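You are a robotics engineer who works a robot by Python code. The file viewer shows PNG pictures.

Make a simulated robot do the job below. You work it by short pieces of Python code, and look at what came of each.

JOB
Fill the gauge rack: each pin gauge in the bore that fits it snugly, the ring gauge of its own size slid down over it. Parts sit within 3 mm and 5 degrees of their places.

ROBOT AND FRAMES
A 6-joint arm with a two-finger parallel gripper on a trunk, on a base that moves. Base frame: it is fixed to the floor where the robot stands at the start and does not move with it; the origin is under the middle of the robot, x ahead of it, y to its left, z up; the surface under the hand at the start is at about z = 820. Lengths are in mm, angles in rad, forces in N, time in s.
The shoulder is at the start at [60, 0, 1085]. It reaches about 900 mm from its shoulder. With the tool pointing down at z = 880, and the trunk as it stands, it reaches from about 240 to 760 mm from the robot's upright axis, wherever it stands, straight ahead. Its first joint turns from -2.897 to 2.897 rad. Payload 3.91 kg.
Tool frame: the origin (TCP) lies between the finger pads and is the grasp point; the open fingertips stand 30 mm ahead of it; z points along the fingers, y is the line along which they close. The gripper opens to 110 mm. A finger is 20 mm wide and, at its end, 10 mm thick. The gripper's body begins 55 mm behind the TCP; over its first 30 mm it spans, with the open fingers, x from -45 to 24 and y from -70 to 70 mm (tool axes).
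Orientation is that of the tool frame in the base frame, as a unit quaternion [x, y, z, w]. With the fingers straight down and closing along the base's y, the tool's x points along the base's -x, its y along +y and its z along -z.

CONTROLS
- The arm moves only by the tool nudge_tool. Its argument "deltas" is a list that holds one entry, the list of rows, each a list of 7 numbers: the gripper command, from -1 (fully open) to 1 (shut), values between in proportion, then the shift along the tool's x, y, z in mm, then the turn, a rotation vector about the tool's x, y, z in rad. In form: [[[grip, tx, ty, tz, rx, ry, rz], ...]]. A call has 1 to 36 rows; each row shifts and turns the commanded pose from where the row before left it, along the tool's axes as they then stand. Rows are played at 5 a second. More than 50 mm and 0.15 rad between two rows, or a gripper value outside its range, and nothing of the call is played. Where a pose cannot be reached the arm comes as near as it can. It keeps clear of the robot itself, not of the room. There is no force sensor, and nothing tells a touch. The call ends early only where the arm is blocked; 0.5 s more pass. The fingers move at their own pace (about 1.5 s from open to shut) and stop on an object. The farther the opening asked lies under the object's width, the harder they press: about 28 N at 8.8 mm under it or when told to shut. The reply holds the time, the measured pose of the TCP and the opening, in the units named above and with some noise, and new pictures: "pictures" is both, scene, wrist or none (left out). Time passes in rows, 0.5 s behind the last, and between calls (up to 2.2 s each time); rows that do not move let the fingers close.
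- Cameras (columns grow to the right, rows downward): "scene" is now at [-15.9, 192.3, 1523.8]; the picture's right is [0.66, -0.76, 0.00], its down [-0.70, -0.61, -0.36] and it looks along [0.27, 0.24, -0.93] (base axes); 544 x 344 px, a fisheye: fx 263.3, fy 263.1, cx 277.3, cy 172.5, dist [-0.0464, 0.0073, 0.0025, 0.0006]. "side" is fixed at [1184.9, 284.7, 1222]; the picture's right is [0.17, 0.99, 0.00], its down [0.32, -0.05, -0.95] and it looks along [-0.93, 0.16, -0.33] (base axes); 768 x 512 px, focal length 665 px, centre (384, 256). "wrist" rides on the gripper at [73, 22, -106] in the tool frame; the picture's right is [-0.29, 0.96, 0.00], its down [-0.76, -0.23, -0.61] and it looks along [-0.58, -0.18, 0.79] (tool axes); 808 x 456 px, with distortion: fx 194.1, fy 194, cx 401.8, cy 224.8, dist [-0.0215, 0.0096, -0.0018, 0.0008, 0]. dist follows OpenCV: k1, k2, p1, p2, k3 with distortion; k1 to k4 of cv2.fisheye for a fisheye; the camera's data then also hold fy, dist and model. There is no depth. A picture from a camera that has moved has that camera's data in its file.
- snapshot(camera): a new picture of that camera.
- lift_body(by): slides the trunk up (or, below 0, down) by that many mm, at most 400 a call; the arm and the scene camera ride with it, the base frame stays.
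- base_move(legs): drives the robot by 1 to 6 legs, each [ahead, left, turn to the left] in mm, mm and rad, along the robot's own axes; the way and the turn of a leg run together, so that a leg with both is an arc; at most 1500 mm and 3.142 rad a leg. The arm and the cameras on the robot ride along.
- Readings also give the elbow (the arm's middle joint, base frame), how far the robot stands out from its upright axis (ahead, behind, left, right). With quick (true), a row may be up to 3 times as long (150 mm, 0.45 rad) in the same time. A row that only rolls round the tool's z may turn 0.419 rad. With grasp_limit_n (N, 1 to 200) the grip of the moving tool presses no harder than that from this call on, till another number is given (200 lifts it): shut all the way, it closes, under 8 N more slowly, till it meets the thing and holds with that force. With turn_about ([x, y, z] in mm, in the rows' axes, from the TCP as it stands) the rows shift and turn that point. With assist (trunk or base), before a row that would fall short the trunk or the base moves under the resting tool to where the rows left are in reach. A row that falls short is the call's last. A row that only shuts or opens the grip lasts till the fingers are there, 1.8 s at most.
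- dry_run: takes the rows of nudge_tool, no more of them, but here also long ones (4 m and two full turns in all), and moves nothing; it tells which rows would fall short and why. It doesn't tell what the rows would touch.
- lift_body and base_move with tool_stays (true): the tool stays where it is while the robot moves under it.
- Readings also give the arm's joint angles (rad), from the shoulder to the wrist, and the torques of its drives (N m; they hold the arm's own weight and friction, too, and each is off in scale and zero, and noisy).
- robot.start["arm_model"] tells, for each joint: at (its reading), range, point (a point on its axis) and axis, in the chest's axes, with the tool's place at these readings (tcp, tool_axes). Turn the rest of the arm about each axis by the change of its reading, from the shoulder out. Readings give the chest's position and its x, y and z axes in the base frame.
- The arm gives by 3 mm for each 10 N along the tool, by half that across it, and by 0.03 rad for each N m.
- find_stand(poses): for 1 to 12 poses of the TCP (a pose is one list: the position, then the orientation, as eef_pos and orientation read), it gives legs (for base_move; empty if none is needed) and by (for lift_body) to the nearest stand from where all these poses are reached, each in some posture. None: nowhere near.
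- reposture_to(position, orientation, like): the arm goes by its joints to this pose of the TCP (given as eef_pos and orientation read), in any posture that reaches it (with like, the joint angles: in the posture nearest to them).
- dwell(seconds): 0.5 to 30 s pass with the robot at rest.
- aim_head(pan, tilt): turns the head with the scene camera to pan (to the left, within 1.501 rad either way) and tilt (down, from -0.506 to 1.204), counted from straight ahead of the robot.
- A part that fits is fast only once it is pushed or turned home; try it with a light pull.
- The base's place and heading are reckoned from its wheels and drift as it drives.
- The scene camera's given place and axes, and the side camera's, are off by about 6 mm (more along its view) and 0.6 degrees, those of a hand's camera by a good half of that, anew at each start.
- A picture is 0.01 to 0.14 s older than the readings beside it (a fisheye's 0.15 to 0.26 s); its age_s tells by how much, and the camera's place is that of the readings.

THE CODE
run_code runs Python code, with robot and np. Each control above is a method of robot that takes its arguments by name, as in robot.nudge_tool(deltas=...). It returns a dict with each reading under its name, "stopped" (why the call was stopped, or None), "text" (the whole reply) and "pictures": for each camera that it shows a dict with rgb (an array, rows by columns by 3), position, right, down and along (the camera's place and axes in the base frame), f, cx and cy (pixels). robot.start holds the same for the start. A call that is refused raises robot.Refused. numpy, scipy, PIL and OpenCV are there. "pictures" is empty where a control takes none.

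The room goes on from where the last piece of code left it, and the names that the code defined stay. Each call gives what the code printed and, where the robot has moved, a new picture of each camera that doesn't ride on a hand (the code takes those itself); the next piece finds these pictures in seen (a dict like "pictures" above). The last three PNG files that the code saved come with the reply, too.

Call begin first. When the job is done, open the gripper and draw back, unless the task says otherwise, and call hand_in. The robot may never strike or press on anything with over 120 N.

Request:
begin()

```text
The code runs in /workdir/runs/start0.
t: 0.0
eef_pos: [332.9, 265.5, 1128.2]
orientation: [0.001, 1.0, -0.001, -0.001]
opening: 109.8
joint angles: [-0.77, 0.25, 0.0, 1.569, 0.0, 1.323, 0.77]
joint torques: [0.04, -10.28, 0.09, -6.94, 0.09, 0.0, 0.02]
elbow: [105.2, 40.8, 1442.5]
trunk travel left (down, up): [-525.0, 65.0]
robot x, y, heading: [1.3, 0.1, 0.001]
stands out: [387.0, 296.0, 335.0, 296.0]
chest position: [0.5, 1.4, 1084.7]
chest axes: [[1.0, 0.0, -0.0002], [0.0, 1.0, -0.001], [0.0002, 0.001, 1.0]]
head pan, tilt: [0.714, 1.201]
at 0 s; pictures: scene, side
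```

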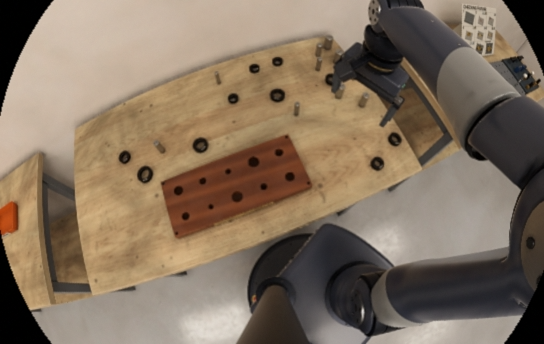

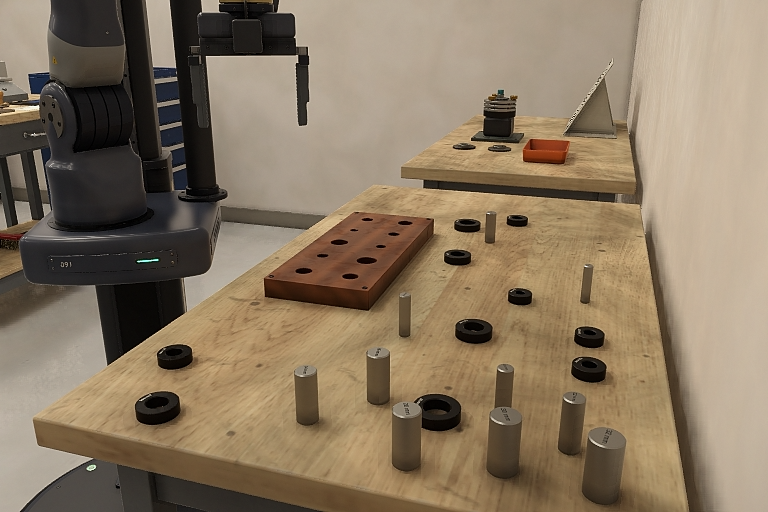

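```python
import pprint, cv2
from PIL import Image
s=robot.start
for k,v in s.items():
    if k=='pictures':
        for c,p in v.items():
            print(c,{a:(b if a!='rgb' else b.shape) for a,b in p.items()})
    else: print(k,v)
def save(rgb,name,sc=1,crop=None):
    if crop is not None:
        x0,y0,x1,y1=crop; rgb=rgb[y0:y1,x0:x1]
    if sc!=1: rgb=cv2.resize(rgb,None,fx=sc,fy=sc,interpolation=cv2.INTER_CUBIC)
    Image.fromarray(rgb).save(name)
save(s['pictures']['scene']['rgb'],'a.png',3)
save(s['pictures']['side']['rgb'],'b.png',2)
r=robot.snapshot(camera='wrist')
print({a:(b if a!='rgb' else b.shape) for a,b in r['pictures']['wrist'].items()})
save(r['pictures']['wrist']['rgb'],'c.png',2)
```

```text
stopped None
text t: 0.0
eef_pos: [332.9, 265.5, 1128.2]
orientation: [0.001, 1.0, -0.001, -0.001]
opening: 109.8
joint angles: [-0.77, 0.25, 0.0, 1.569, 0.0, 1.323, 0.77]
joint torques: [0.04, -10.28, 0.09, -6.94, 0.09, 0.0, 0.02]
elbow: [105.2, 40.8, 1442.5]
trunk travel left (down, up): [-525.0, 65.0]
robot x, y, heading: [1.3, 0.1, 0.001]
stands out: [387.0, 296.0, 335.0, 296.0]
chest position: [0.5, 1.4, 1084.7]
chest axes: [[1.0, 0.0, -0.0002], [0.0, 1.0, -0.001], [0.0002, 0.001, 1.0]]
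head pan, tilt: [0.714, 1.201]
t 0.0
eef_pos [332.9, 265.5, 1128.2]
orientation [0.001, 1.0, -0.001, -0.001]
opening 109.8
joint angles [-0.77, 0.25, 0.0, 1.569, 0.0, 1.323, 0.77]
joint torques [0.04, -10.28, 0.09, -6.94, 0.09, 0.0, 0.02]
elbow [105.2, 40.8, 1442.5]
trunk travel left (down, up) [-525.0, 65.0]
robot x, y, heading [1.3, 0.1, 0.001]
stands out [387.0, 296.0, 335.0, 296.0]
chest position [0.5, 1.4, 1084.7]
chest axes [[1.0, 0.0, -0.0002], [0.0, 1.0, -0.001], [0.0002, 0.001, 1.0]]
head pan, tilt [0.714, 1.201]
scene {'position': array([ -15.9,  192.3, 1523.8]), 'right': array([ 6.554e-01, -7.553e-01,  6.000e-04]), 'down': array([-0.704 , -0.6112, -0.3616]), 'along': array([ 0.2735,  0.2366, -0.9323]), 'f': 263.3, 'cx': 277.3, 'cy': 172.5, 'fy': 263.1, 'dist': array([-0.0464,  0.0073,  0.0025,  0.0006]), 'model': 'fisheye', 'age_s': 0.221, 'rgb': (344, 544, 3)}
wrist {'position': array([ 258.5,  287.1, 1233.2]), 'right': array([ 0.2911,  0.9566, -0.0016]), 'down': array([ 0.7601, -0.2303,  0.6077]), 'along': array([ 0.581 , -0.1782, -0.7942]), 'f': 194.1, 'cx': 401.8, 'cy': 224.8, 'fy': 194.0, 'dist': array([-0.0215,  0.0096, -0.0018,  0.0008,  0.    ]), 'model': 'radial', 'age_s': 0.026, 'rgb': (456, 808, 3)}
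side {'position': array([1184.9,  284.7, 1222. ]), 'right': array([0.1663, 0.9861, 0.    ]), 'down': array([ 0.3221, -0.0543, -0.9451]), 'along': array([-0.932 ,  0.1572, -0.3267]), 'f': 664.8, 'cx': 384.0, 'cy': 256.0, 'age_s': 0.067, 'rgb': (512, 768, 3)}
arm_model {'at': [-0.76882, 0.24888, 0.0, 1.5694, -0.00052, 1.32331, 0.77056], 'range': [[-2.86234, 2.86234], [-1.46608, 2.05949], [0.0, 0.0], [0.03491, 2.6529], [-2.86234, 2.86234], [-2.00713, 2.00713], [-3.00197, 3.00197]], 'point': [[59.8, -0.9, -165.5], [59.8, -1.0, 0.2], [79.1, 17.6, 106.0], [103.2, 40.8, 360.4], [172.9, 108.2, 305.0], [332.1, 262.3, 249.2], [332.1, 262.3, 179.2]], 'axis': [[0.0002, 0.001, -1.0], [-0.6953, 0.7187, 0.0005], [0.0, 0.0, 0.0], [-0.6953, 0.7187, 0.0005], [0.6968, 0.6744, -0.2442], [-0.6954, 0.7186, 0.0001], [0.0005, 0.0007, -1.0]], 'slides': [False, False, False, False, False, False, False], 'tcp': [332.2, 262.4, 44.2], 'tool_axes': [[-1.0, 0.0015, -0.0005], [0.0015, 1.0, 0.0007], [0.0005, 0.0007, -1.0]]}
{'position': array([ 258.5,  287.1, 1233.2]), 'right': array([ 0.2911,  0.9566, -0.0016]), 'down': array([ 0.7601, -0.2303,  0.6077]), 'along': array([ 0.581 , -0.1782, -0.7942]), 'f': 194.1, 'cx': 401.8, 'cy': 224.8, 'fy': 194.0, 'dist': array([-0.0215,  0.0096, -0.0018,  0.0008,  0.    ]), 'model': 'radial', 'age_s': 0.026, 'rgb': (456, 808, 3)}
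at 0 s; pictures: a.png, b.png, c.png
```

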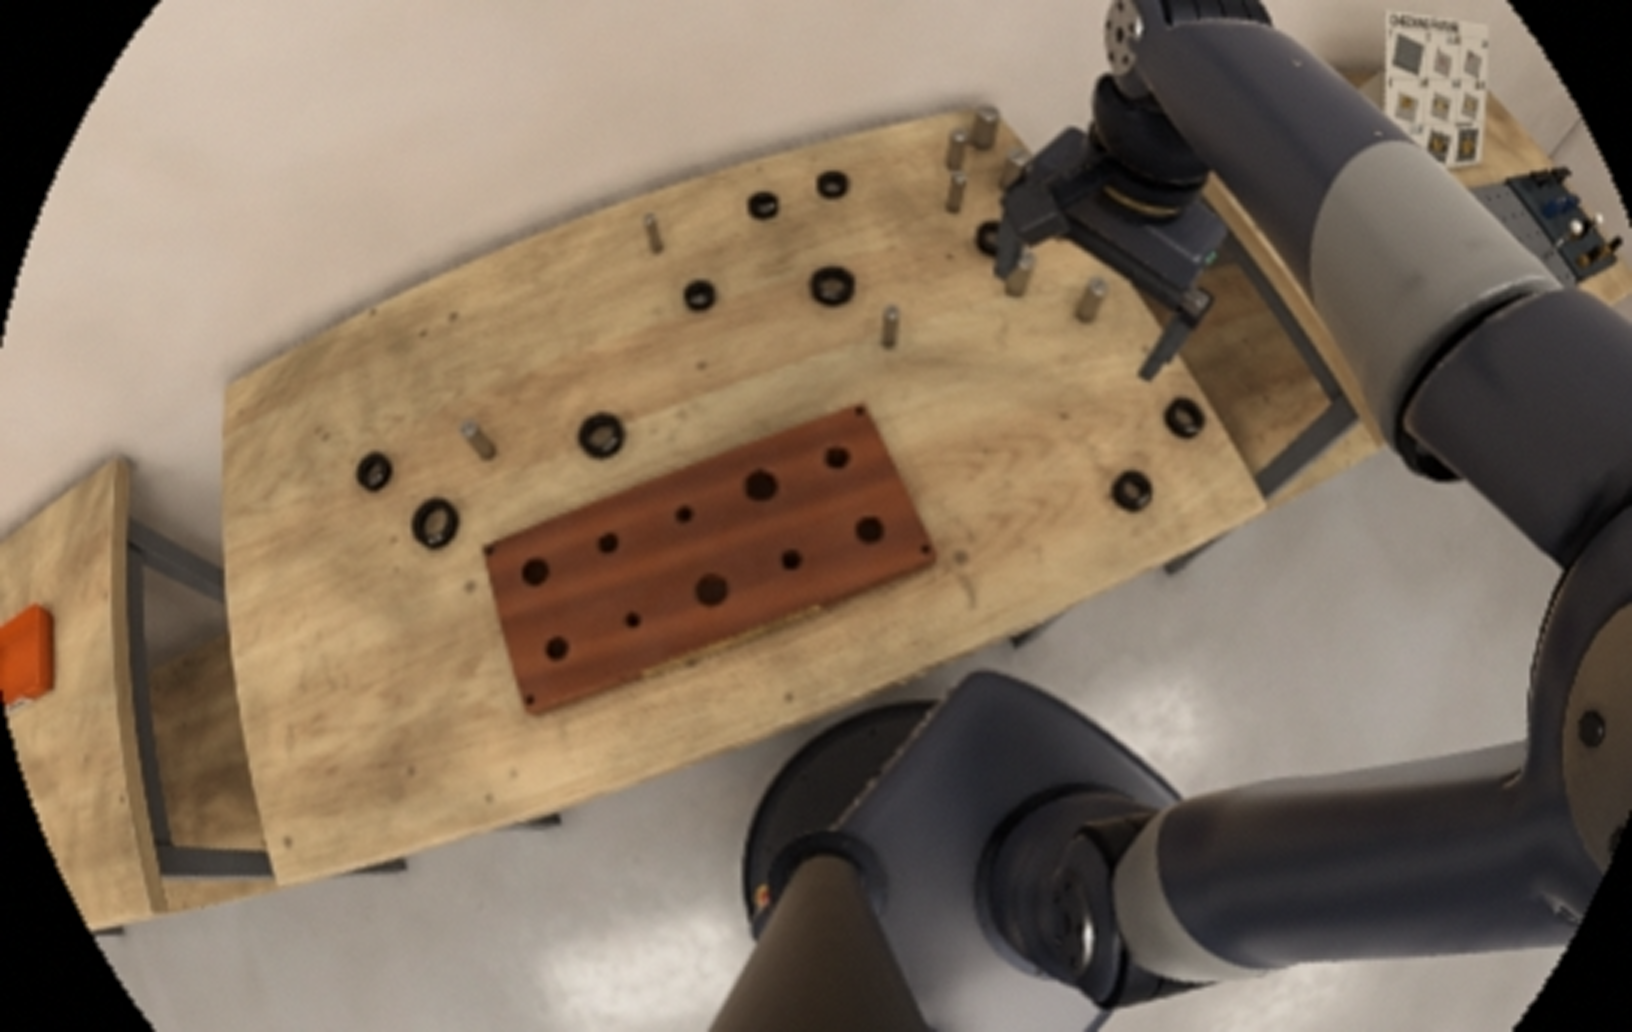

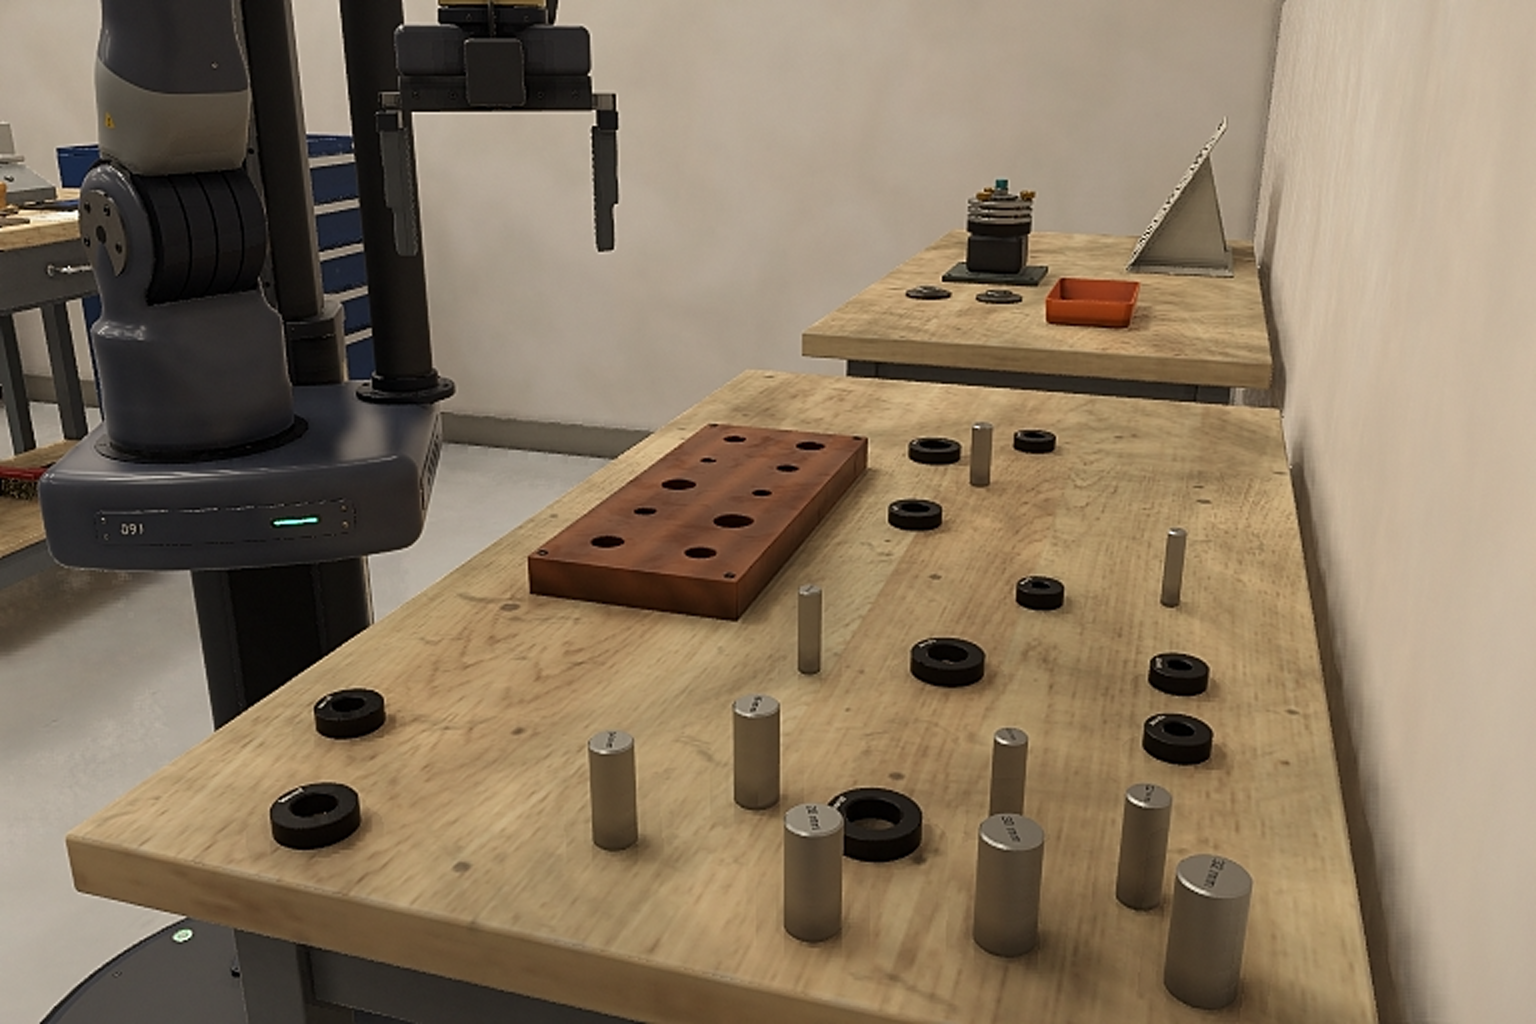

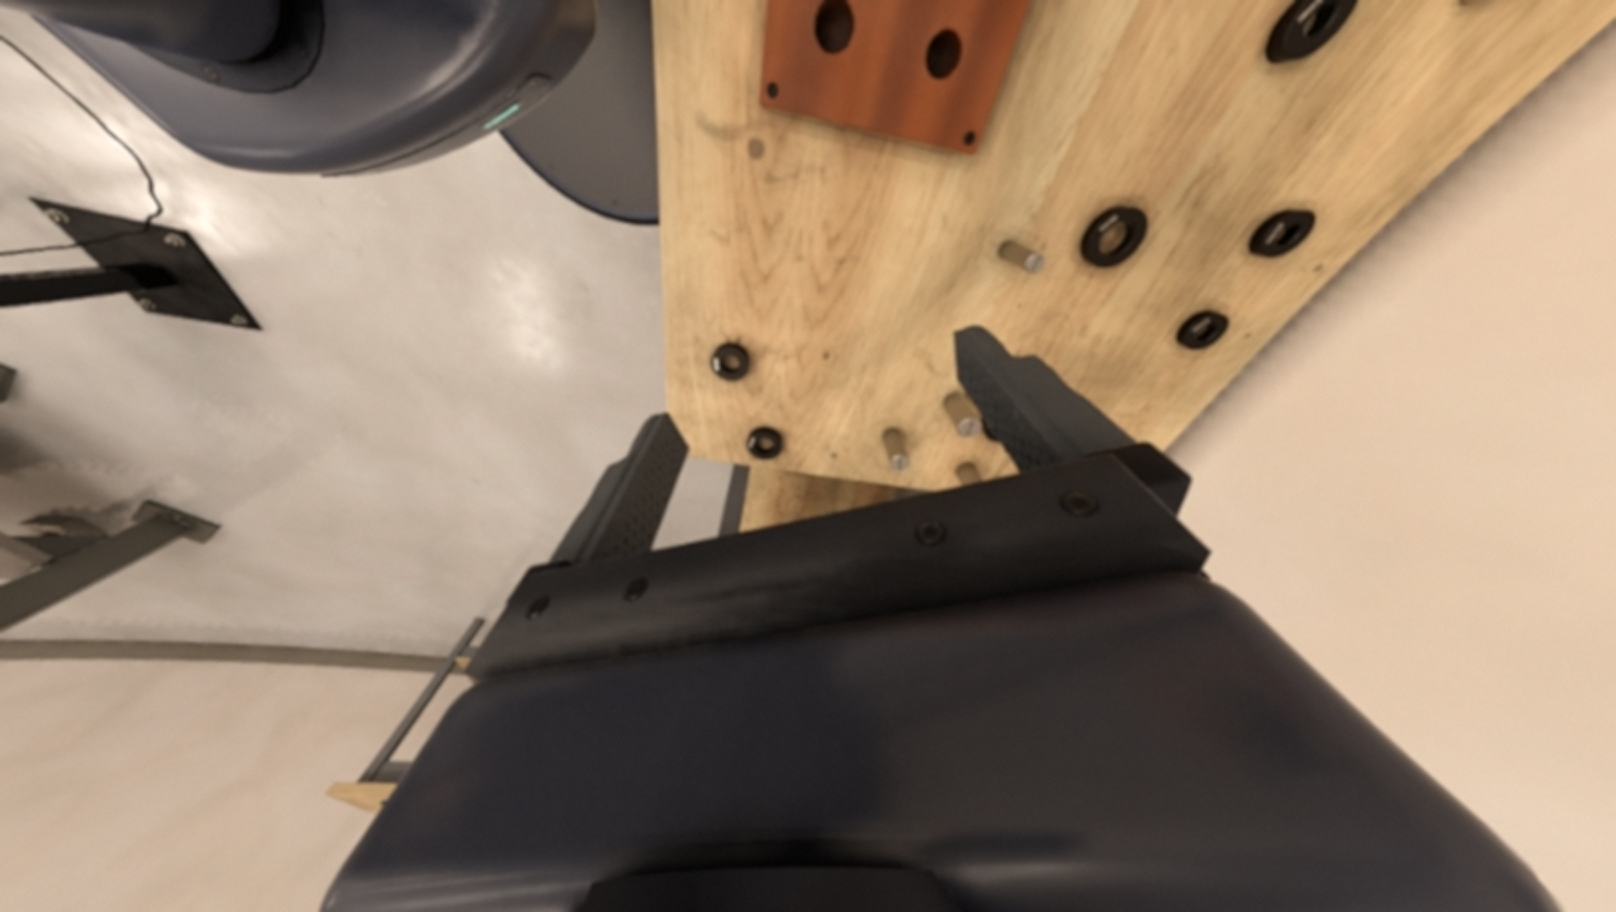

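```python
from scipy.spatial.transform import Rotation as Rot
import time
def proj(c,P):
    P=np.asarray(P,float); sh=P.shape[:-1]; d=P.reshape(-1,3)-c['position']
    x=d@c['right'];y=d@c['down'];z=d@c['along']
    fy=c.get('fy',c['f']); m=c.get('model')
    if m=='fisheye':
        r=np.hypot(x,y); th=np.arctan2(r,z); k=c['dist']
        td=th*(1+k[0]*th**2+k[1]*th**4+k[2]*th**6+k[3]*th**8)
        a=x/np.maximum(r,1e-9)*td;b=y/np.maximum(r,1e-9)*td
    else:
        zz=np.where(z>1e-3,z,np.nan)
        a=x/zz;b=y/zz
        if m=='radial':
            k1,k2,p1,p2,k3=c['dist'];r2=a*a+b*b;g=1+k1*r2+k2*r2**2+k3*r2**3
            a,b=a*g+2*p1*a*b+p2*(r2+2*a*a), b*g+p1*(r2+2*b*b)+2*p2*a*b
    return np.stack([c['f']*a+c['cx'],fy*b+c['cy']],-1).reshape(sh+(2,))
def ray(c,uv):
    uv=np.asarray(uv,float).reshape(-1,1,2);K=np.array([[c['f'],0,c['cx']],[0,c.get('fy',c['f']),c['cy']],[0,0,1]]);m=c.get('model')
    if m=='fisheye': n=cv2.fisheye.undistortPoints(uv,K,np.array(c['dist']))
    elif m=='radial': n=cv2.undistortPointsIter(uv,K,np.array(c['dist']),None,None,(3,50,1e-9))
    else: n=cv2.undistortPoints(uv,K,None)
    n=n.reshape(-1,2);d=n[:,:1]*c['right']+n[:,1:]*c['down']+c['along']
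    return d/np.linalg.norm(d,axis=1,keepdims=True)
def back(c,uv,z):
    d=ray(c,uv);t=(z-c['position'][2])/d[:,2];return c['position']+d*t[:,None]
def ortho(c,z,x0,x1,y0,y1,res=1.0,grid=50):
    xs=np.arange(x0,x1,res);ys=np.arange(y1,y0,-res)
    X,Y=np.meshgrid(xs,ys);uv=np.nan_to_num(proj(c,np.stack([X,Y,np.full_like(X,z)],-1)),nan=-10).astype(np.float32)
    im=cv2.remap(c['rgb'],uv[...,0],uv[...,1],cv2.INTER_CUBIC).copy()
    if grid:
        for x in np.arange(np.ceil(x0/grid)*grid,x1,grid):
            u=int(round((x-x0)/res));im[:,u]=(im[:,u]*0.6+np.array([0,100,100])).clip(0,255);cv2.putText(im,str(int(x)),(u+2,12),0,0.4,(0,0,255),1)
        for y in np.arange(np.ceil(y0/grid)*grid,y1,grid):
            v=min(int(round((y1-y)/res)),im.shape[0]-1);im[v]=(im[v]*0.6+np.array([0,100,100])).clip(0,255);cv2.putText(im,str(int(y)),(2,v-2),0,0.4,(0,0,255),1)
    return im
P0=s['pictures']
save(ortho(P0['scene'],820,-400,950,-100,1000,1.0),'a.png')
save(ortho(P0['side'],820,-400,950,-100,1000,1.0),'b.png')
```

```text
at 0 s; pictures: a.png, b.png
```

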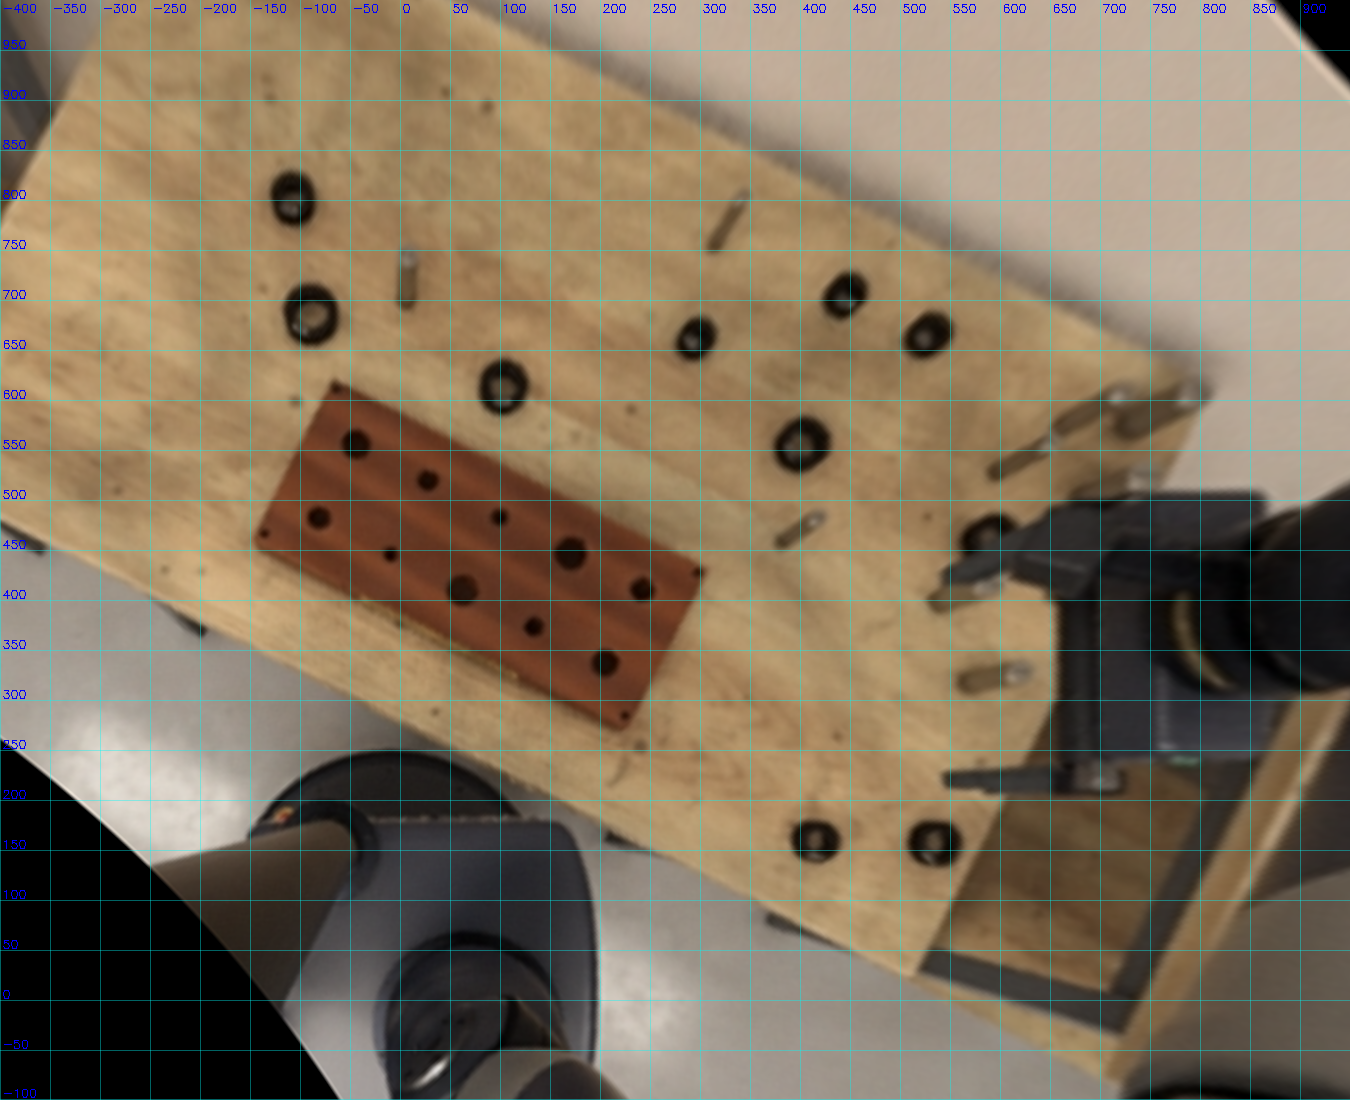

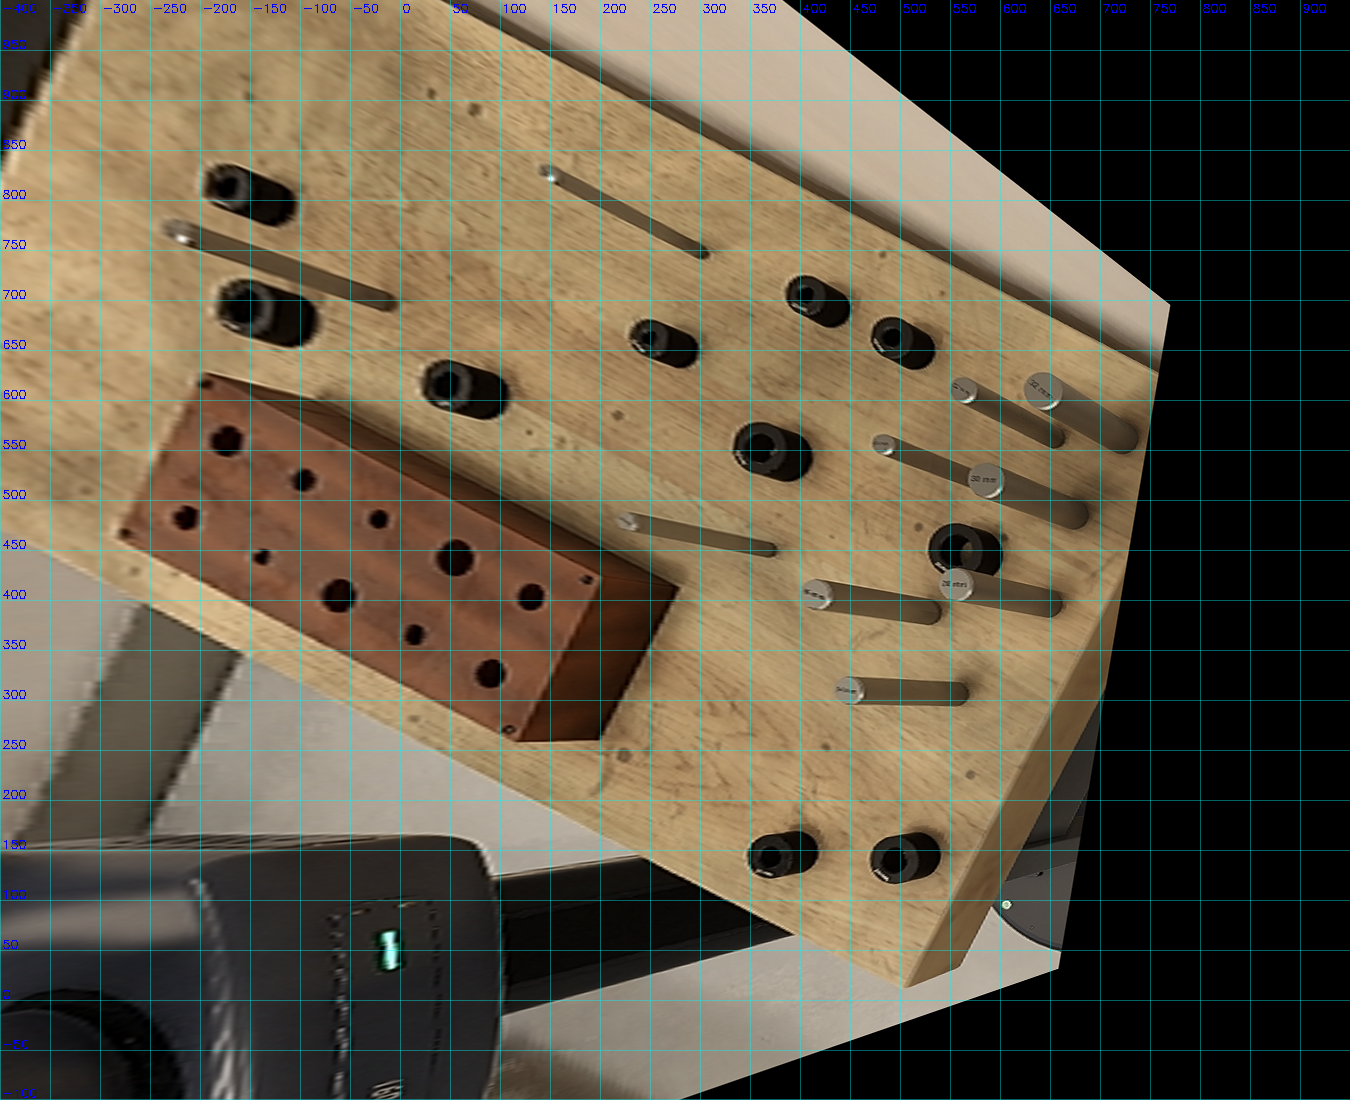

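```python
R0=np.diag([-1.,1,-1])
def Rz(a): return Rot.from_rotvec([0,0,a]).as_matrix()
def Ry(a): return Rot.from_rotvec([0,a,0]).as_matrix()
def Rx(a): return Rot.from_rotvec([a,0,0]).as_matrix()
def RT(yaw,tilt=0,roll=0):
    # yaw: direction in which the hand camera looks; tilt>0: fingers lean forward (away from the camera side)
    return Rz(yaw)@Ry(-tilt)@Rx(roll)@R0
ST={'grip':-1.0}
def upd(r):
    ST['r']=r; ST['p']=np.array(r['eef_pos'],float); ST['R']=Rot.from_quat(r['orientation']).as_matrix(); return r
rs=[robot.snapshot(camera='wrist') for i in range(8)]
print(rs[0].keys())
for r in rs: print(r.get('t'),r.get('eef_pos'),r.get('orientation'),r.get('opening'),r['pictures']['wrist']['position'],r['pictures']['wrist']['along'],r.get('joint angles'))
```

```text
dict_keys(['stopped', 'text', 'taken', 'pictures'])
None None None None [ 258.5  287.1 1233.2] [ 0.581  -0.1782 -0.7942] None
None None None None [ 258.5  287.1 1233.2] [ 0.581  -0.1782 -0.7942] None
None None None None [ 258.5  287.1 1233.2] [ 0.581  -0.1782 -0.7942] None
None None None None [ 258.5  287.1 1233.2] [ 0.581  -0.1782 -0.7942] None
None None None None [ 258.5  287.1 1233.2] [ 0.581  -0.1782 -0.7942] None
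None None None None [ 258.5  287.1 1233.2] [ 0.581  -0.1782 -0.7942] None
None None None None [ 258.5  287.1 1233.2] [ 0.581  -0.1782 -0.7942] None
None None None None [ 258.5  287.1 1233.2] [ 0.581  -0.1782 -0.7942] None
at 0 s; pictures: none, as the robot has not moved
```

```python
print(rs[0]['text'],rs[0]['taken'])
ims=np.array([r['pictures']['wrist']['rgb'] for r in rs],float);print('pix std',ims.std(0).mean())
for i in range(6):
    r=robot.dwell(seconds=0.5); w=robot.snapshot(camera='wrist')['pictures']['wrist']
    print(r['t'],r['eef_pos'],r['orientation'],r['opening'],w['position'],w['along'],r['joint angles'],r['joint torques'])
print(r.keys())
```

```text
taken 
pix std 6.239198574003738
0.5 [332.8, 265.3, 1127.8] [0.001, 1.0, -0.002, -0.001] 109.8 [ 258.4  287.2 1232.8] [ 0.5806 -0.1792 -0.7942] [-0.77, 0.25, 0.0, 1.569, -0.002, 1.323, 0.771] [-0.3, -10.73, 0.15, -7.13, 0.1, 0.07, 0.06]
1.0 [332.5, 265.6, 1128.2] [0.001, 1.0, -0.001, -0.001] 109.8 [ 258.1  287.4 1233.2] [ 0.5809 -0.1789 -0.7941] [-0.77, 0.25, 0.0, 1.569, -0.002, 1.325, 0.771] [0.07, -10.31, 0.09, -6.9, 0.09, 0.0, 0.02]
1.5 [332.6, 265.6, 1128.2] [0.001, 1.0, -0.001, -0.001] 109.8 [ 258.1  287.4 1233.2] [ 0.5809 -0.1789 -0.7941] [-0.77, 0.25, 0.0, 1.569, -0.002, 1.325, 0.771] [0.1, -10.19, 0.04, -6.86, 0.11, 0.0, 0.03]
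2.0 [332.5, 265.6, 1128.2] [0.001, 1.0, -0.001, -0.001] 109.8 [ 258.1  287.4 1233.2] [ 0.5809 -0.1789 -0.7941] [-0.77, 0.25, 0.0, 1.569, -0.002, 1.325, 0.771] [0.1, -10.24, 0.08, -6.89, 0.1, 0.0, 0.03]
2.5 [332.5, 265.6, 1128.2] [0.001, 1.0, -0.001, -0.001] 109.8 [ 258.1  287.4 1233.2] [ 0.5809 -0.1789 -0.7941] [-0.77, 0.25, 0.0, 1.569, -0.002, 1.325, 0.771] [0.09, -10.12, 0.15, -6.91, 0.08, 0.0, 0.03]
3.1 [332.5, 265.6, 1128.2] [0.001, 1.0, -0.001, -0.001] 109.8 [ 258.1  287.4 1233.2] [ 0.5809 -0.1789 -0.7941] [-0.77, 0.25, 0.0, 1.569, -0.002, 1.325, 0.771] [0.13, -10.23, 0.12, -6.91, 0.07, 0.0, 0.03]
dict_keys(['stopped', 'text', 't', 'eef_pos', 'orientation', 'opening', 'joint angles', 'joint torques', 'elbow', 'trunk travel left (down, up)', 'robot x, y, heading', 'stands out', 'chest position', 'chest axes', 'head pan, tilt', 'pictures'])
at 3 s; pictures: scene, side
```

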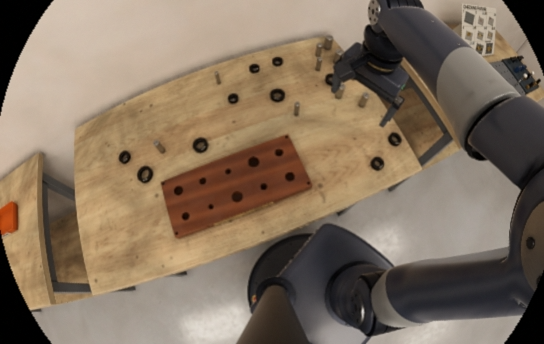

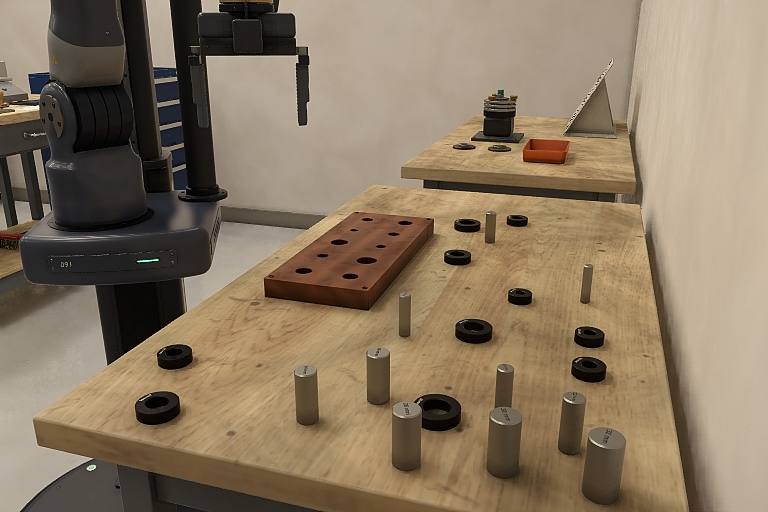

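```python
upd(r)
Rn=Rot.from_quat(r['orientation']).as_matrix()
Cw=np.stack([w['right'],w['down'],w['along']],1)
print(Rn.T@Cw, Rn.T@(w['position']-ST['p']))
r=upd(robot.base_move(legs=[[0,0,1.10]]))
print(r['text'])
r2=robot.aim_head(pan=-0.25,tilt=1.0);print(r2['text'])
save(ortho(r2['pictures']['scene'],820,-400,950,-100,1000,1.0),'a.png')
```

```text
[[-2.89188923e-01 -7.59442436e-01 -5.82842440e-01]
 [ 9.57182995e-01 -2.29397018e-01 -1.76148866e-01]
 [ 1.05928082e-04 -6.08860545e-01  7.93291306e-01]] [  74.65313524   21.44105268 -104.89418792]
t: 6.1
eef_pos: [-85.6, 415.7, 1127.5]
orientation: [-0.523, 0.852, -0.002, 0.0]
opening: 109.8
joint angles: [-0.77, 0.25, 0.0, 1.569, -0.002, 1.325, 0.773]
joint torques: [0.32, -10.42, 0.16, -6.83, 0.12, -0.02, 0.0]
elbow: [9.4, 111.4, 1445.1]
trunk travel left (down, up): [-525.0, 65.0]
robot x, y, heading: [-4.7, -0.2, 1.102]
stands out: [387.0, 296.0, 335.0, 296.0]
chest position: [-2.4, 0.5, 1084.0]
chest axes: [[0.4535, 0.8913, -0.0002], [-0.8913, 0.4535, -0.001], [-0.0008, 0.0006, 1.0]]
head pan, tilt: [0.716, 1.201]
t: 7.7
eef_pos: [-85.1, 415.9, 1127.5]
orientation: [-0.521, 0.854, -0.001, 0.0]
opening: 109.8
joint angles: [-0.77, 0.25, 0.0, 1.569, -0.002, 1.325, 0.771]
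joint torques: [0.06, -10.29, 0.17, -6.93, 0.07, 0.0, 0.03]
elbow: [9.4, 111.4, 1445.1]
trunk travel left (down, up): [-525.0, 65.0]
robot x, y, heading: [-4.7, -0.2, 1.102]
stands out: [387.0, 296.0, 335.0, 296.0]
chest position: [-2.3, 0.5, 1084.0]
chest axes: [[0.4544, 0.8908, -0.0002], [-0.8908, 0.4544, -0.0009], [-0.0007, 0.0006, 1.0]]
head pan, tilt: [-0.248, 0.998]
at 8 s; pictures: scene, side, a.png
```

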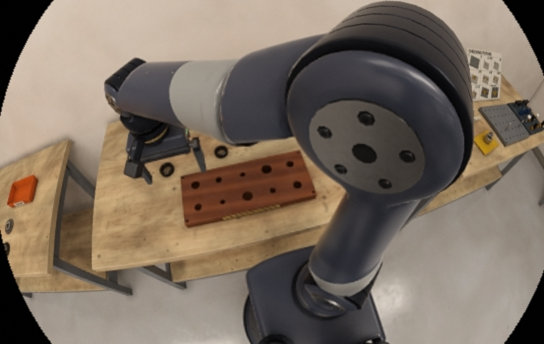

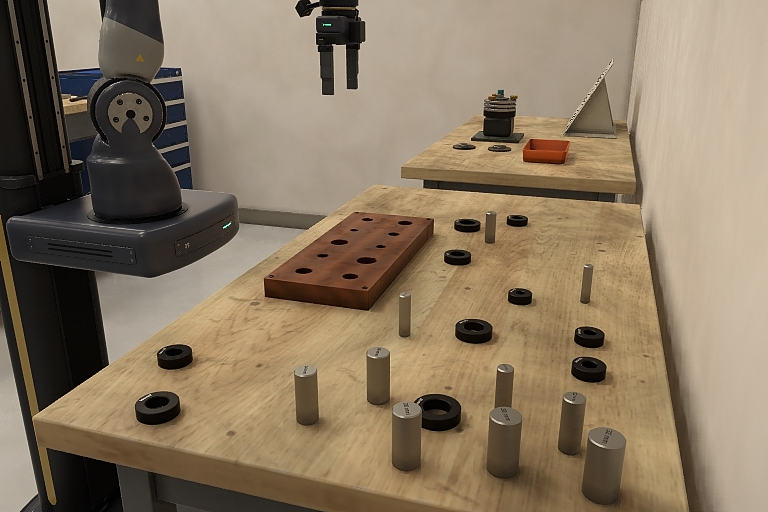

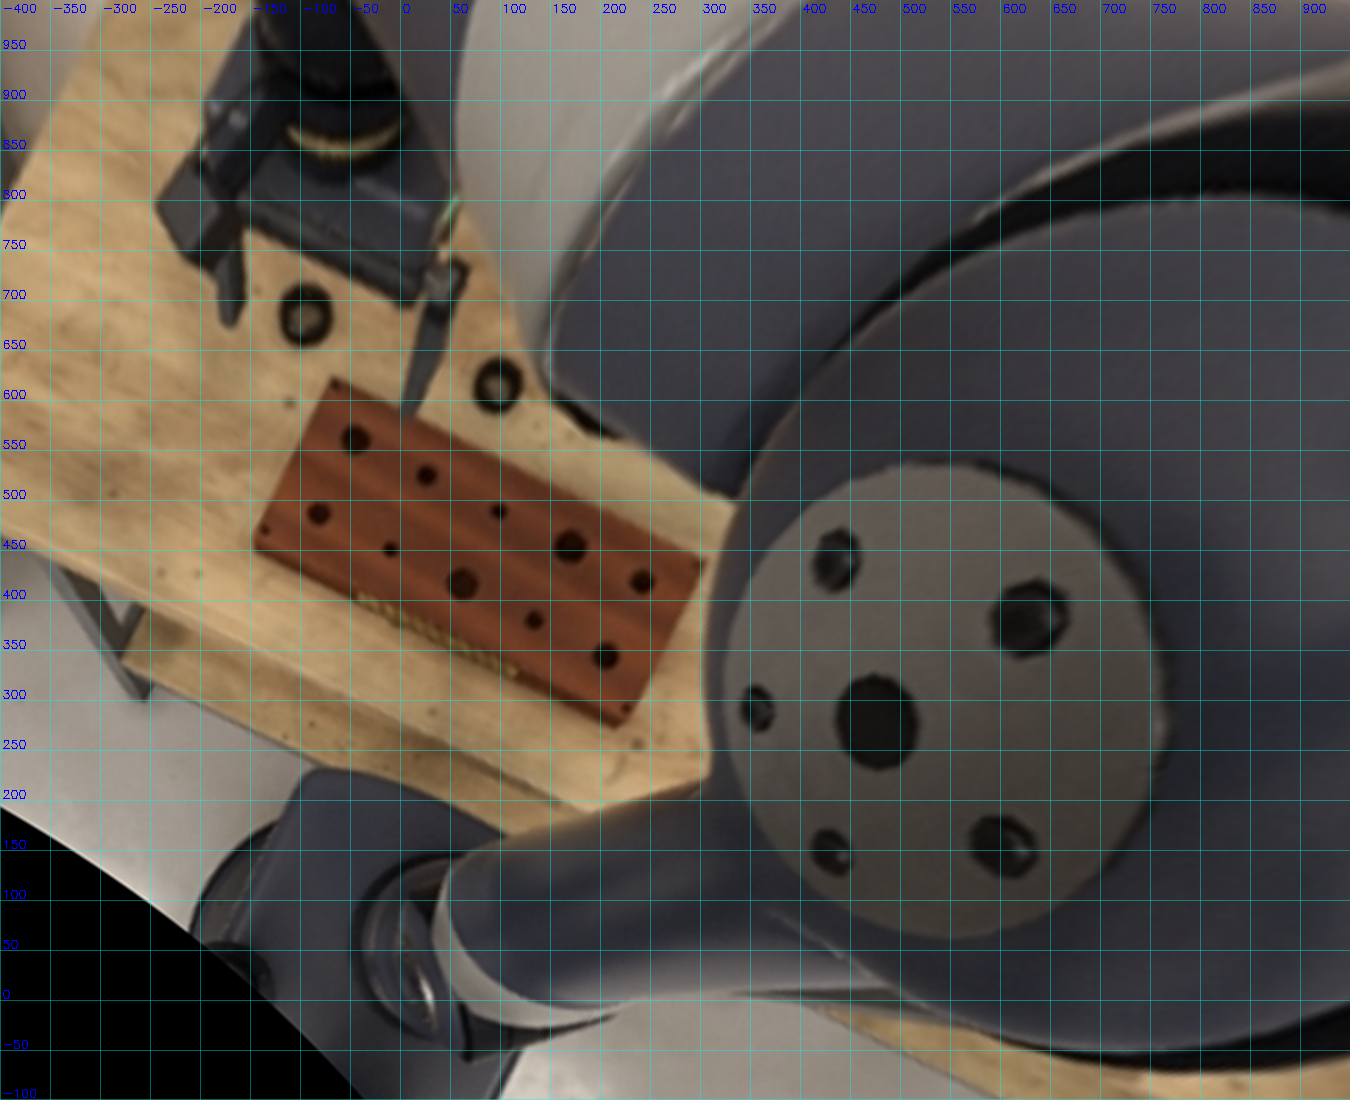

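```python
TW=Rz(-1.10)   # base -> work frame
def camW(c):
    c=dict(c)
    for k in ('position','right','down','along'): c[k]=TW@np.array(c[k],float)
    return c
def upd(r):
    ST['r']=r; ST['p']=TW@np.array(r['eef_pos'],float); ST['R']=TW@Rot.from_quat(r['orientation']).as_matrix(); ST['open']=r['opening']
    if r.get('stopped'): print('STOPPED',r['stopped'])
    return r
upd(r2)
def g_of(op): return float(np.clip(1-2*op/110.,-1,1))
def mkrows(p0,Ra,p1,Rb,step,rstep,grip,ease=True):
    rv=Rot.from_matrix(Ra.T@Rb).as_rotvec(); D=np.linalg.norm(p1-p0)
    n=max(1,int(np.ceil(D/step)),int(np.ceil(np.linalg.norm(rv)/rstep)))
    if ease and n>=2:
        wts=np.array([0.35,0.7]+[1]*(n-1)+[0.7,0.35]); 
    else: wts=np.ones(n)
    ss=np.concatenate([[0],np.cumsum(wts)/wts.sum()]); rows=[]
    for a,b in zip(ss[:-1],ss[1:]):
        Ri=Ra@Rot.from_rotvec(rv*a).as_matrix()
        rows.append([grip]+list(map(float,Ri.T@((p1-p0)*(b-a))))+list(map(float,rv*(b-a))))
    return rows
def play(rows,**kw):
    for i in range(0,len(rows),36):
        r=upd(robot.nudge_tool(deltas=[rows[i:i+36]],**kw))
        if r.get('stopped'): return r
    return r
def goto(p,R=None,step=35,rstep=0.12,grip=None,hold=1,**kw):
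    p=np.array(p,float); R=ST['R'] if R is None else R
    if grip is not None: ST['grip']=grip
    rows=mkrows(ST['p'],ST['R'],p,R,step,rstep,ST['grip'])+[[ST['grip'],0,0,0,0,0,0]]*hold
    r=play(rows,**kw); return r
def err(p,R):
    return np.round(ST['p']-np.array(p),2), np.round(Rot.from_matrix(ST['R']@R.T).as_rotvec(),4)
VIEWS=[]
def look(n=3,cam='wrist',keep=True):
    cs=[robot.snapshot(camera=cam)['pictures'][cam] for i in range(n)]
    c=camW(cs[-1]); c['rgb']=np.mean([x['rgb'] for x in cs],0).round().astype(np.uint8)
    c['tp']=ST['p'].copy(); c['tR']=ST['R'].copy(); c['q']=ST['r']['joint angles']; c['open']=ST['open']
    if keep and cam=='wrist': VIEWS.append(c)
    return c
def toW(x,y): return (TW@np.array([x,y,0.]))[:2].round()
for nm,xy in dict(p32=(722,563),p22=(652,563),p30=(672,487),p20=(590,522),p28=(648,397),p26=(528,388),p24=(556,307),p16=(372,452),p14=(305,748),p18=(0,698),rack=(70,445)).items(): print(nm,toW(*xy))
for xy in [(-108,797), (-90,683), (100,610), (290,658), (440,700), (522,660), (398,552), (585,455), (410,155), (530,153)]: print('ring',toW(*xy))
print(ST['p'])
p=[440,140,1010];R=RT(0)
r=goto(p,R);print(r['text']);print(err(p,R))
c=look();save(c['rgb'],'a.png',2)
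```

```text
p32 [ 829. -388.]
p22 [ 797. -326.]
p30 [ 739. -378.]
p20 [ 733. -289.]
p28 [ 648. -397.]
p26 [ 585. -295.]
p24 [ 526. -356.]
p16 [ 572. -127.]
p14 [805.  67.]
p18 [622. 317.]
rack [428. 139.]
ring [661. 458.]
ring [568. 390.]
ring [589. 188.]
ring [718.  40.]
ring [823. -75.]
ring [ 825. -166.]
ring [ 672. -104.]
ring [ 671. -315.]
ring [ 324. -295.]
ring [ 377. -403.]
[ 332.05211112  264.49237324 1127.5       ]
t: 10.5
eef_pos: [73.8, 456.4, 1009.1]
orientation: [-0.521, 0.854, -0.001, 0.0]
opening: 109.8
joint angles: [-0.356, 0.473, 0.0, 1.674, -0.002, 0.995, 0.358]
joint torques: [-0.21, -13.37, 0.09, -5.5, 0.08, 0.03, 0.07]
elbow: [43.5, 191.9, 1423.1]
joints allow a turn about the tool's z of: [2.618, -3.316]
trunk travel left (down, up): [-525.0, 65.0]
robot x, y, heading: [-4.7, -0.2, 1.102]
stands out: [494.0, 296.0, 296.0, 296.0]
chest position: [-2.0, 0.7, 1084.0]
chest axes: [[0.4544, 0.8908, -0.0005], [-0.8908, 0.4544, -0.0007], [-0.0004, 0.0008, 1.0]]
head pan, tilt: [-0.248, 0.998]
(array([ 0.22,  1.25, -0.9 ]), array([-0.0017,  0.001 , -0.0044]))
at 11 s; pictures: scene, side, a.png
```

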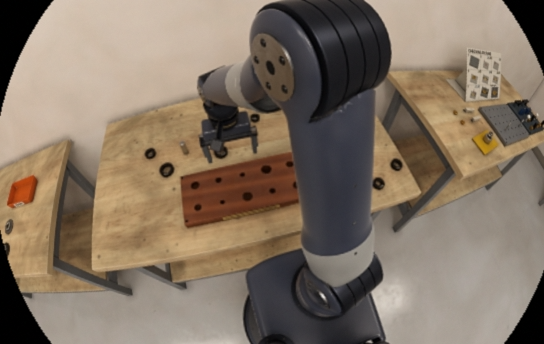

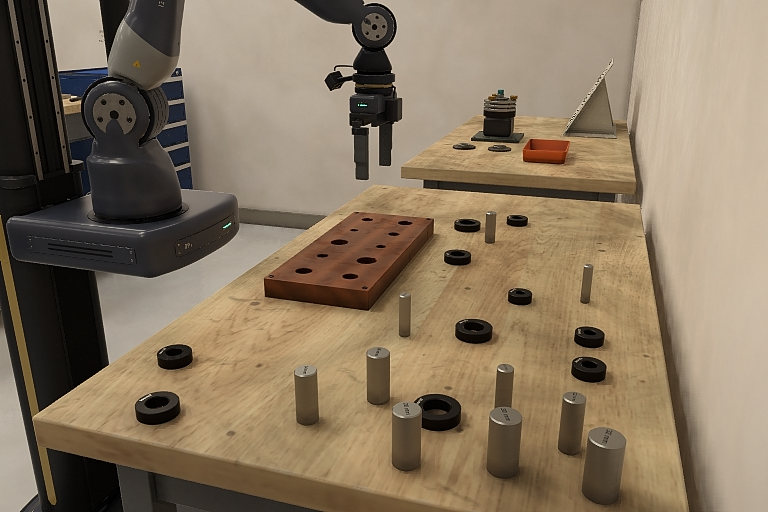

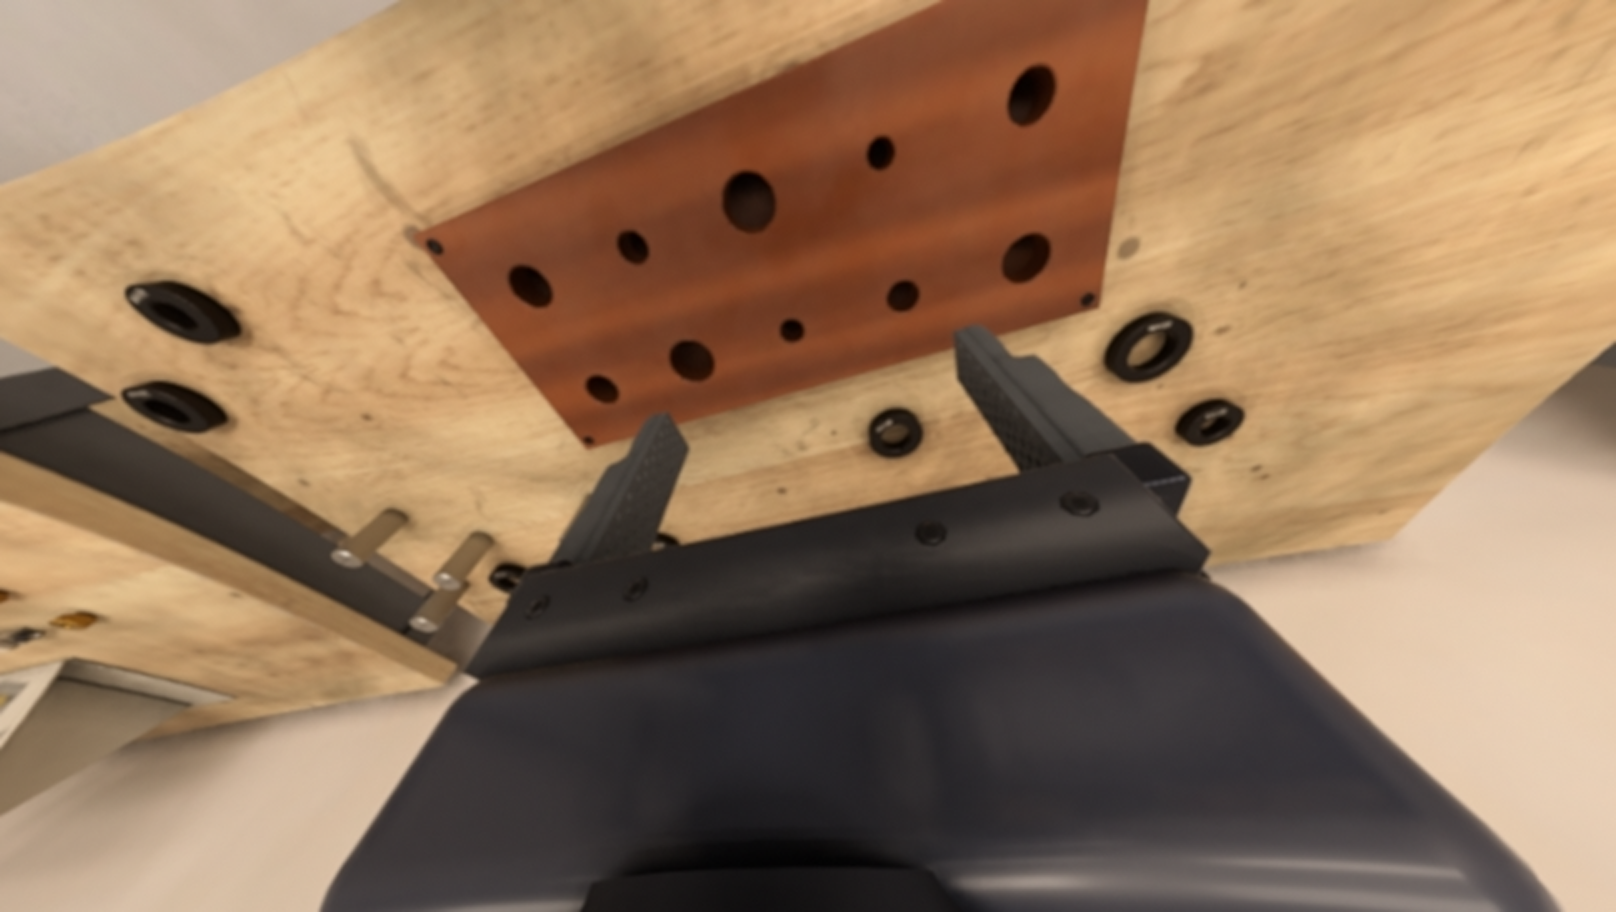

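```python
poses=[([440,140,940],RT(0)),([440,30,940],RT(0)),([440,250,940],RT(0)),([450,200,950],RT(0.7)),([440,200,950],RT(1.4)),([440,80,1000],RT(1.4)),
       ([450,140,1040],RT(0.4,-0.3)),([450,80,950],RT(-0.7)),([440,80,950],RT(-1.4)),([440,200,1000],RT(-1.4)),([470,140,980],RT(0,0.3)),([420,140,960],RT(0,-0.35)),([440,140,980],RT(0,0,0.3)),([440,140,980],RT(0,0,-0.3))]
t0=time.time()
for p,R in poses:
    r=goto(p,R); print(r['t'],err(p,R),r['joint angles'],r['chest position']); look()
    if r['stopped']: break
print(time.time()-t0)
def montage(ims,nc,sc=1):
    ims=[cv2.resize(i,None,fx=sc,fy=sc,interpolation=cv2.INTER_CUBIC if sc>1 else cv2.INTER_AREA) for i in ims]
    while len(ims)%nc: ims.append(np.zeros_like(ims[0]))
    return np.vstack([np.hstack(ims[i:i+nc]) for i in range(0,len(ims),nc)])
save(montage([v['rgb'] for v in VIEWS],3,0.7),'a.png')
save(ortho(VIEWS[1],850,320,540,-80,360,0.4),'b.png')
```

```text
11.9 (array([ 1.95, -2.58,  1.1 ]), array([-0.0034,  0.0021,  0.0072])) [-0.349, 0.606, 0.0, 1.731, -0.003, 0.806, 0.342] [-1.9, 0.9, 1084.0]
13.7 (array([-2.52,  1.35,  1.7 ]), array([ 0.0037, -0.0093,  0.0028])) [-0.08, 0.555, 0.0, 1.824, 0.009, 0.752, 0.072] [-0.6, 0.4, 1084.3]
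16.2 (array([ 2.13, -0.28, -1.4 ]), array([-0.0013,  0.0055, -0.0017])) [-0.578, 0.712, 0.0, 1.545, 0.0, 0.888, 0.578] [-0.6, 1.2, 1085.4]
18.4 (array([-0.08, -1.3 , -0.6 ]), array([ 0.   ,  0.   , -0.001])) [-0.473, 0.651, 0.0, 1.611, 0.002, 0.88, -0.227] [-0.5, 1.2, 1085.4]
20.7 (array([-0.17,  3.1 ,  1.1 ]), array([-0.0037, -0.0026, -0.0013])) [-0.49, 0.634, 0.0, 1.637, -0.003, 0.871, -0.908] [-0.5, 1.1, 1085.4]
22.4 (array([-0.03, -3.06, -3.1 ]), array([0.0059, 0.0009, 0.0006])) [-0.195, 0.457, 0.0, 1.744, 0.007, 0.941, -1.21] [-0.2, 0.9, 1085.4]
25.2 (array([1.76, 1.51, 1.5 ]), array([-0.0042,  0.0009,  0.0012])) [-0.356, 0.6, 0.0, 1.389, -0.017, 1.452, -0.04] [-0.4, 1.2, 1085.4]
28.2 (array([-1.14, -2.24,  1.  ]), array([ 0.0019,  0.0041, -0.0056])) [-0.195, 0.569, 0.0, 1.754, 0.002, 0.82, 0.897] [-0.2, 1.0, 1085.4]
30.3 (array([-0.37,  0.69,  0.3 ]), array([ 0.0019, -0.0057,  0.0049])) [-0.211, 0.552, 0.0, 1.787, 0.0, 0.796, 1.606] [-0.3, 0.9, 1085.4]
32.2 (array([ 0.82,  0.91, -0.1 ]), array([-0.0006,  0.0019, -0.003 ])) [-0.485, 0.546, 0.0, 1.593, 0.002, 1.002, 1.887] [-0.5, 1.1, 1085.4]
35.8 (array([ 0.5 ,  1.29, -0.4 ]), array([ 0.0021, -0.0004, -0.0011])) [-0.38, 0.487, 0.0, 1.808, -0.202, 0.572, 0.536] [-0.4, 1.0, 1085.4]
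38.2 (array([-1.33,  0.6 ,  0.1 ]), array([-0.0049,  0.0068,  0.0019])) [-0.316, 0.684, 0.0, 1.557, 0.11, 1.243, 0.262] [-0.3, 1.2, 1085.4]
40.0 (array([ 1.85, -1.06,  1.2 ]), array([ 0.0004, -0.0059,  0.0039])) [-0.199, 0.508, 0.0, 1.77, 0.403, 0.838, -0.073] [-0.2, 0.9, 1085.4]
42.1 (array([-1.86, -1.72, -0.2 ]), array([ 0.0064,  0.0007, -0.0026])) [-0.482, 0.59, 0.0, 1.637, -0.297, 1.073, 0.646] [-0.5, 1.1, 1085.4]
82.78727388381958
at 42 s; pictures: scene, side, a.png, b.png
```

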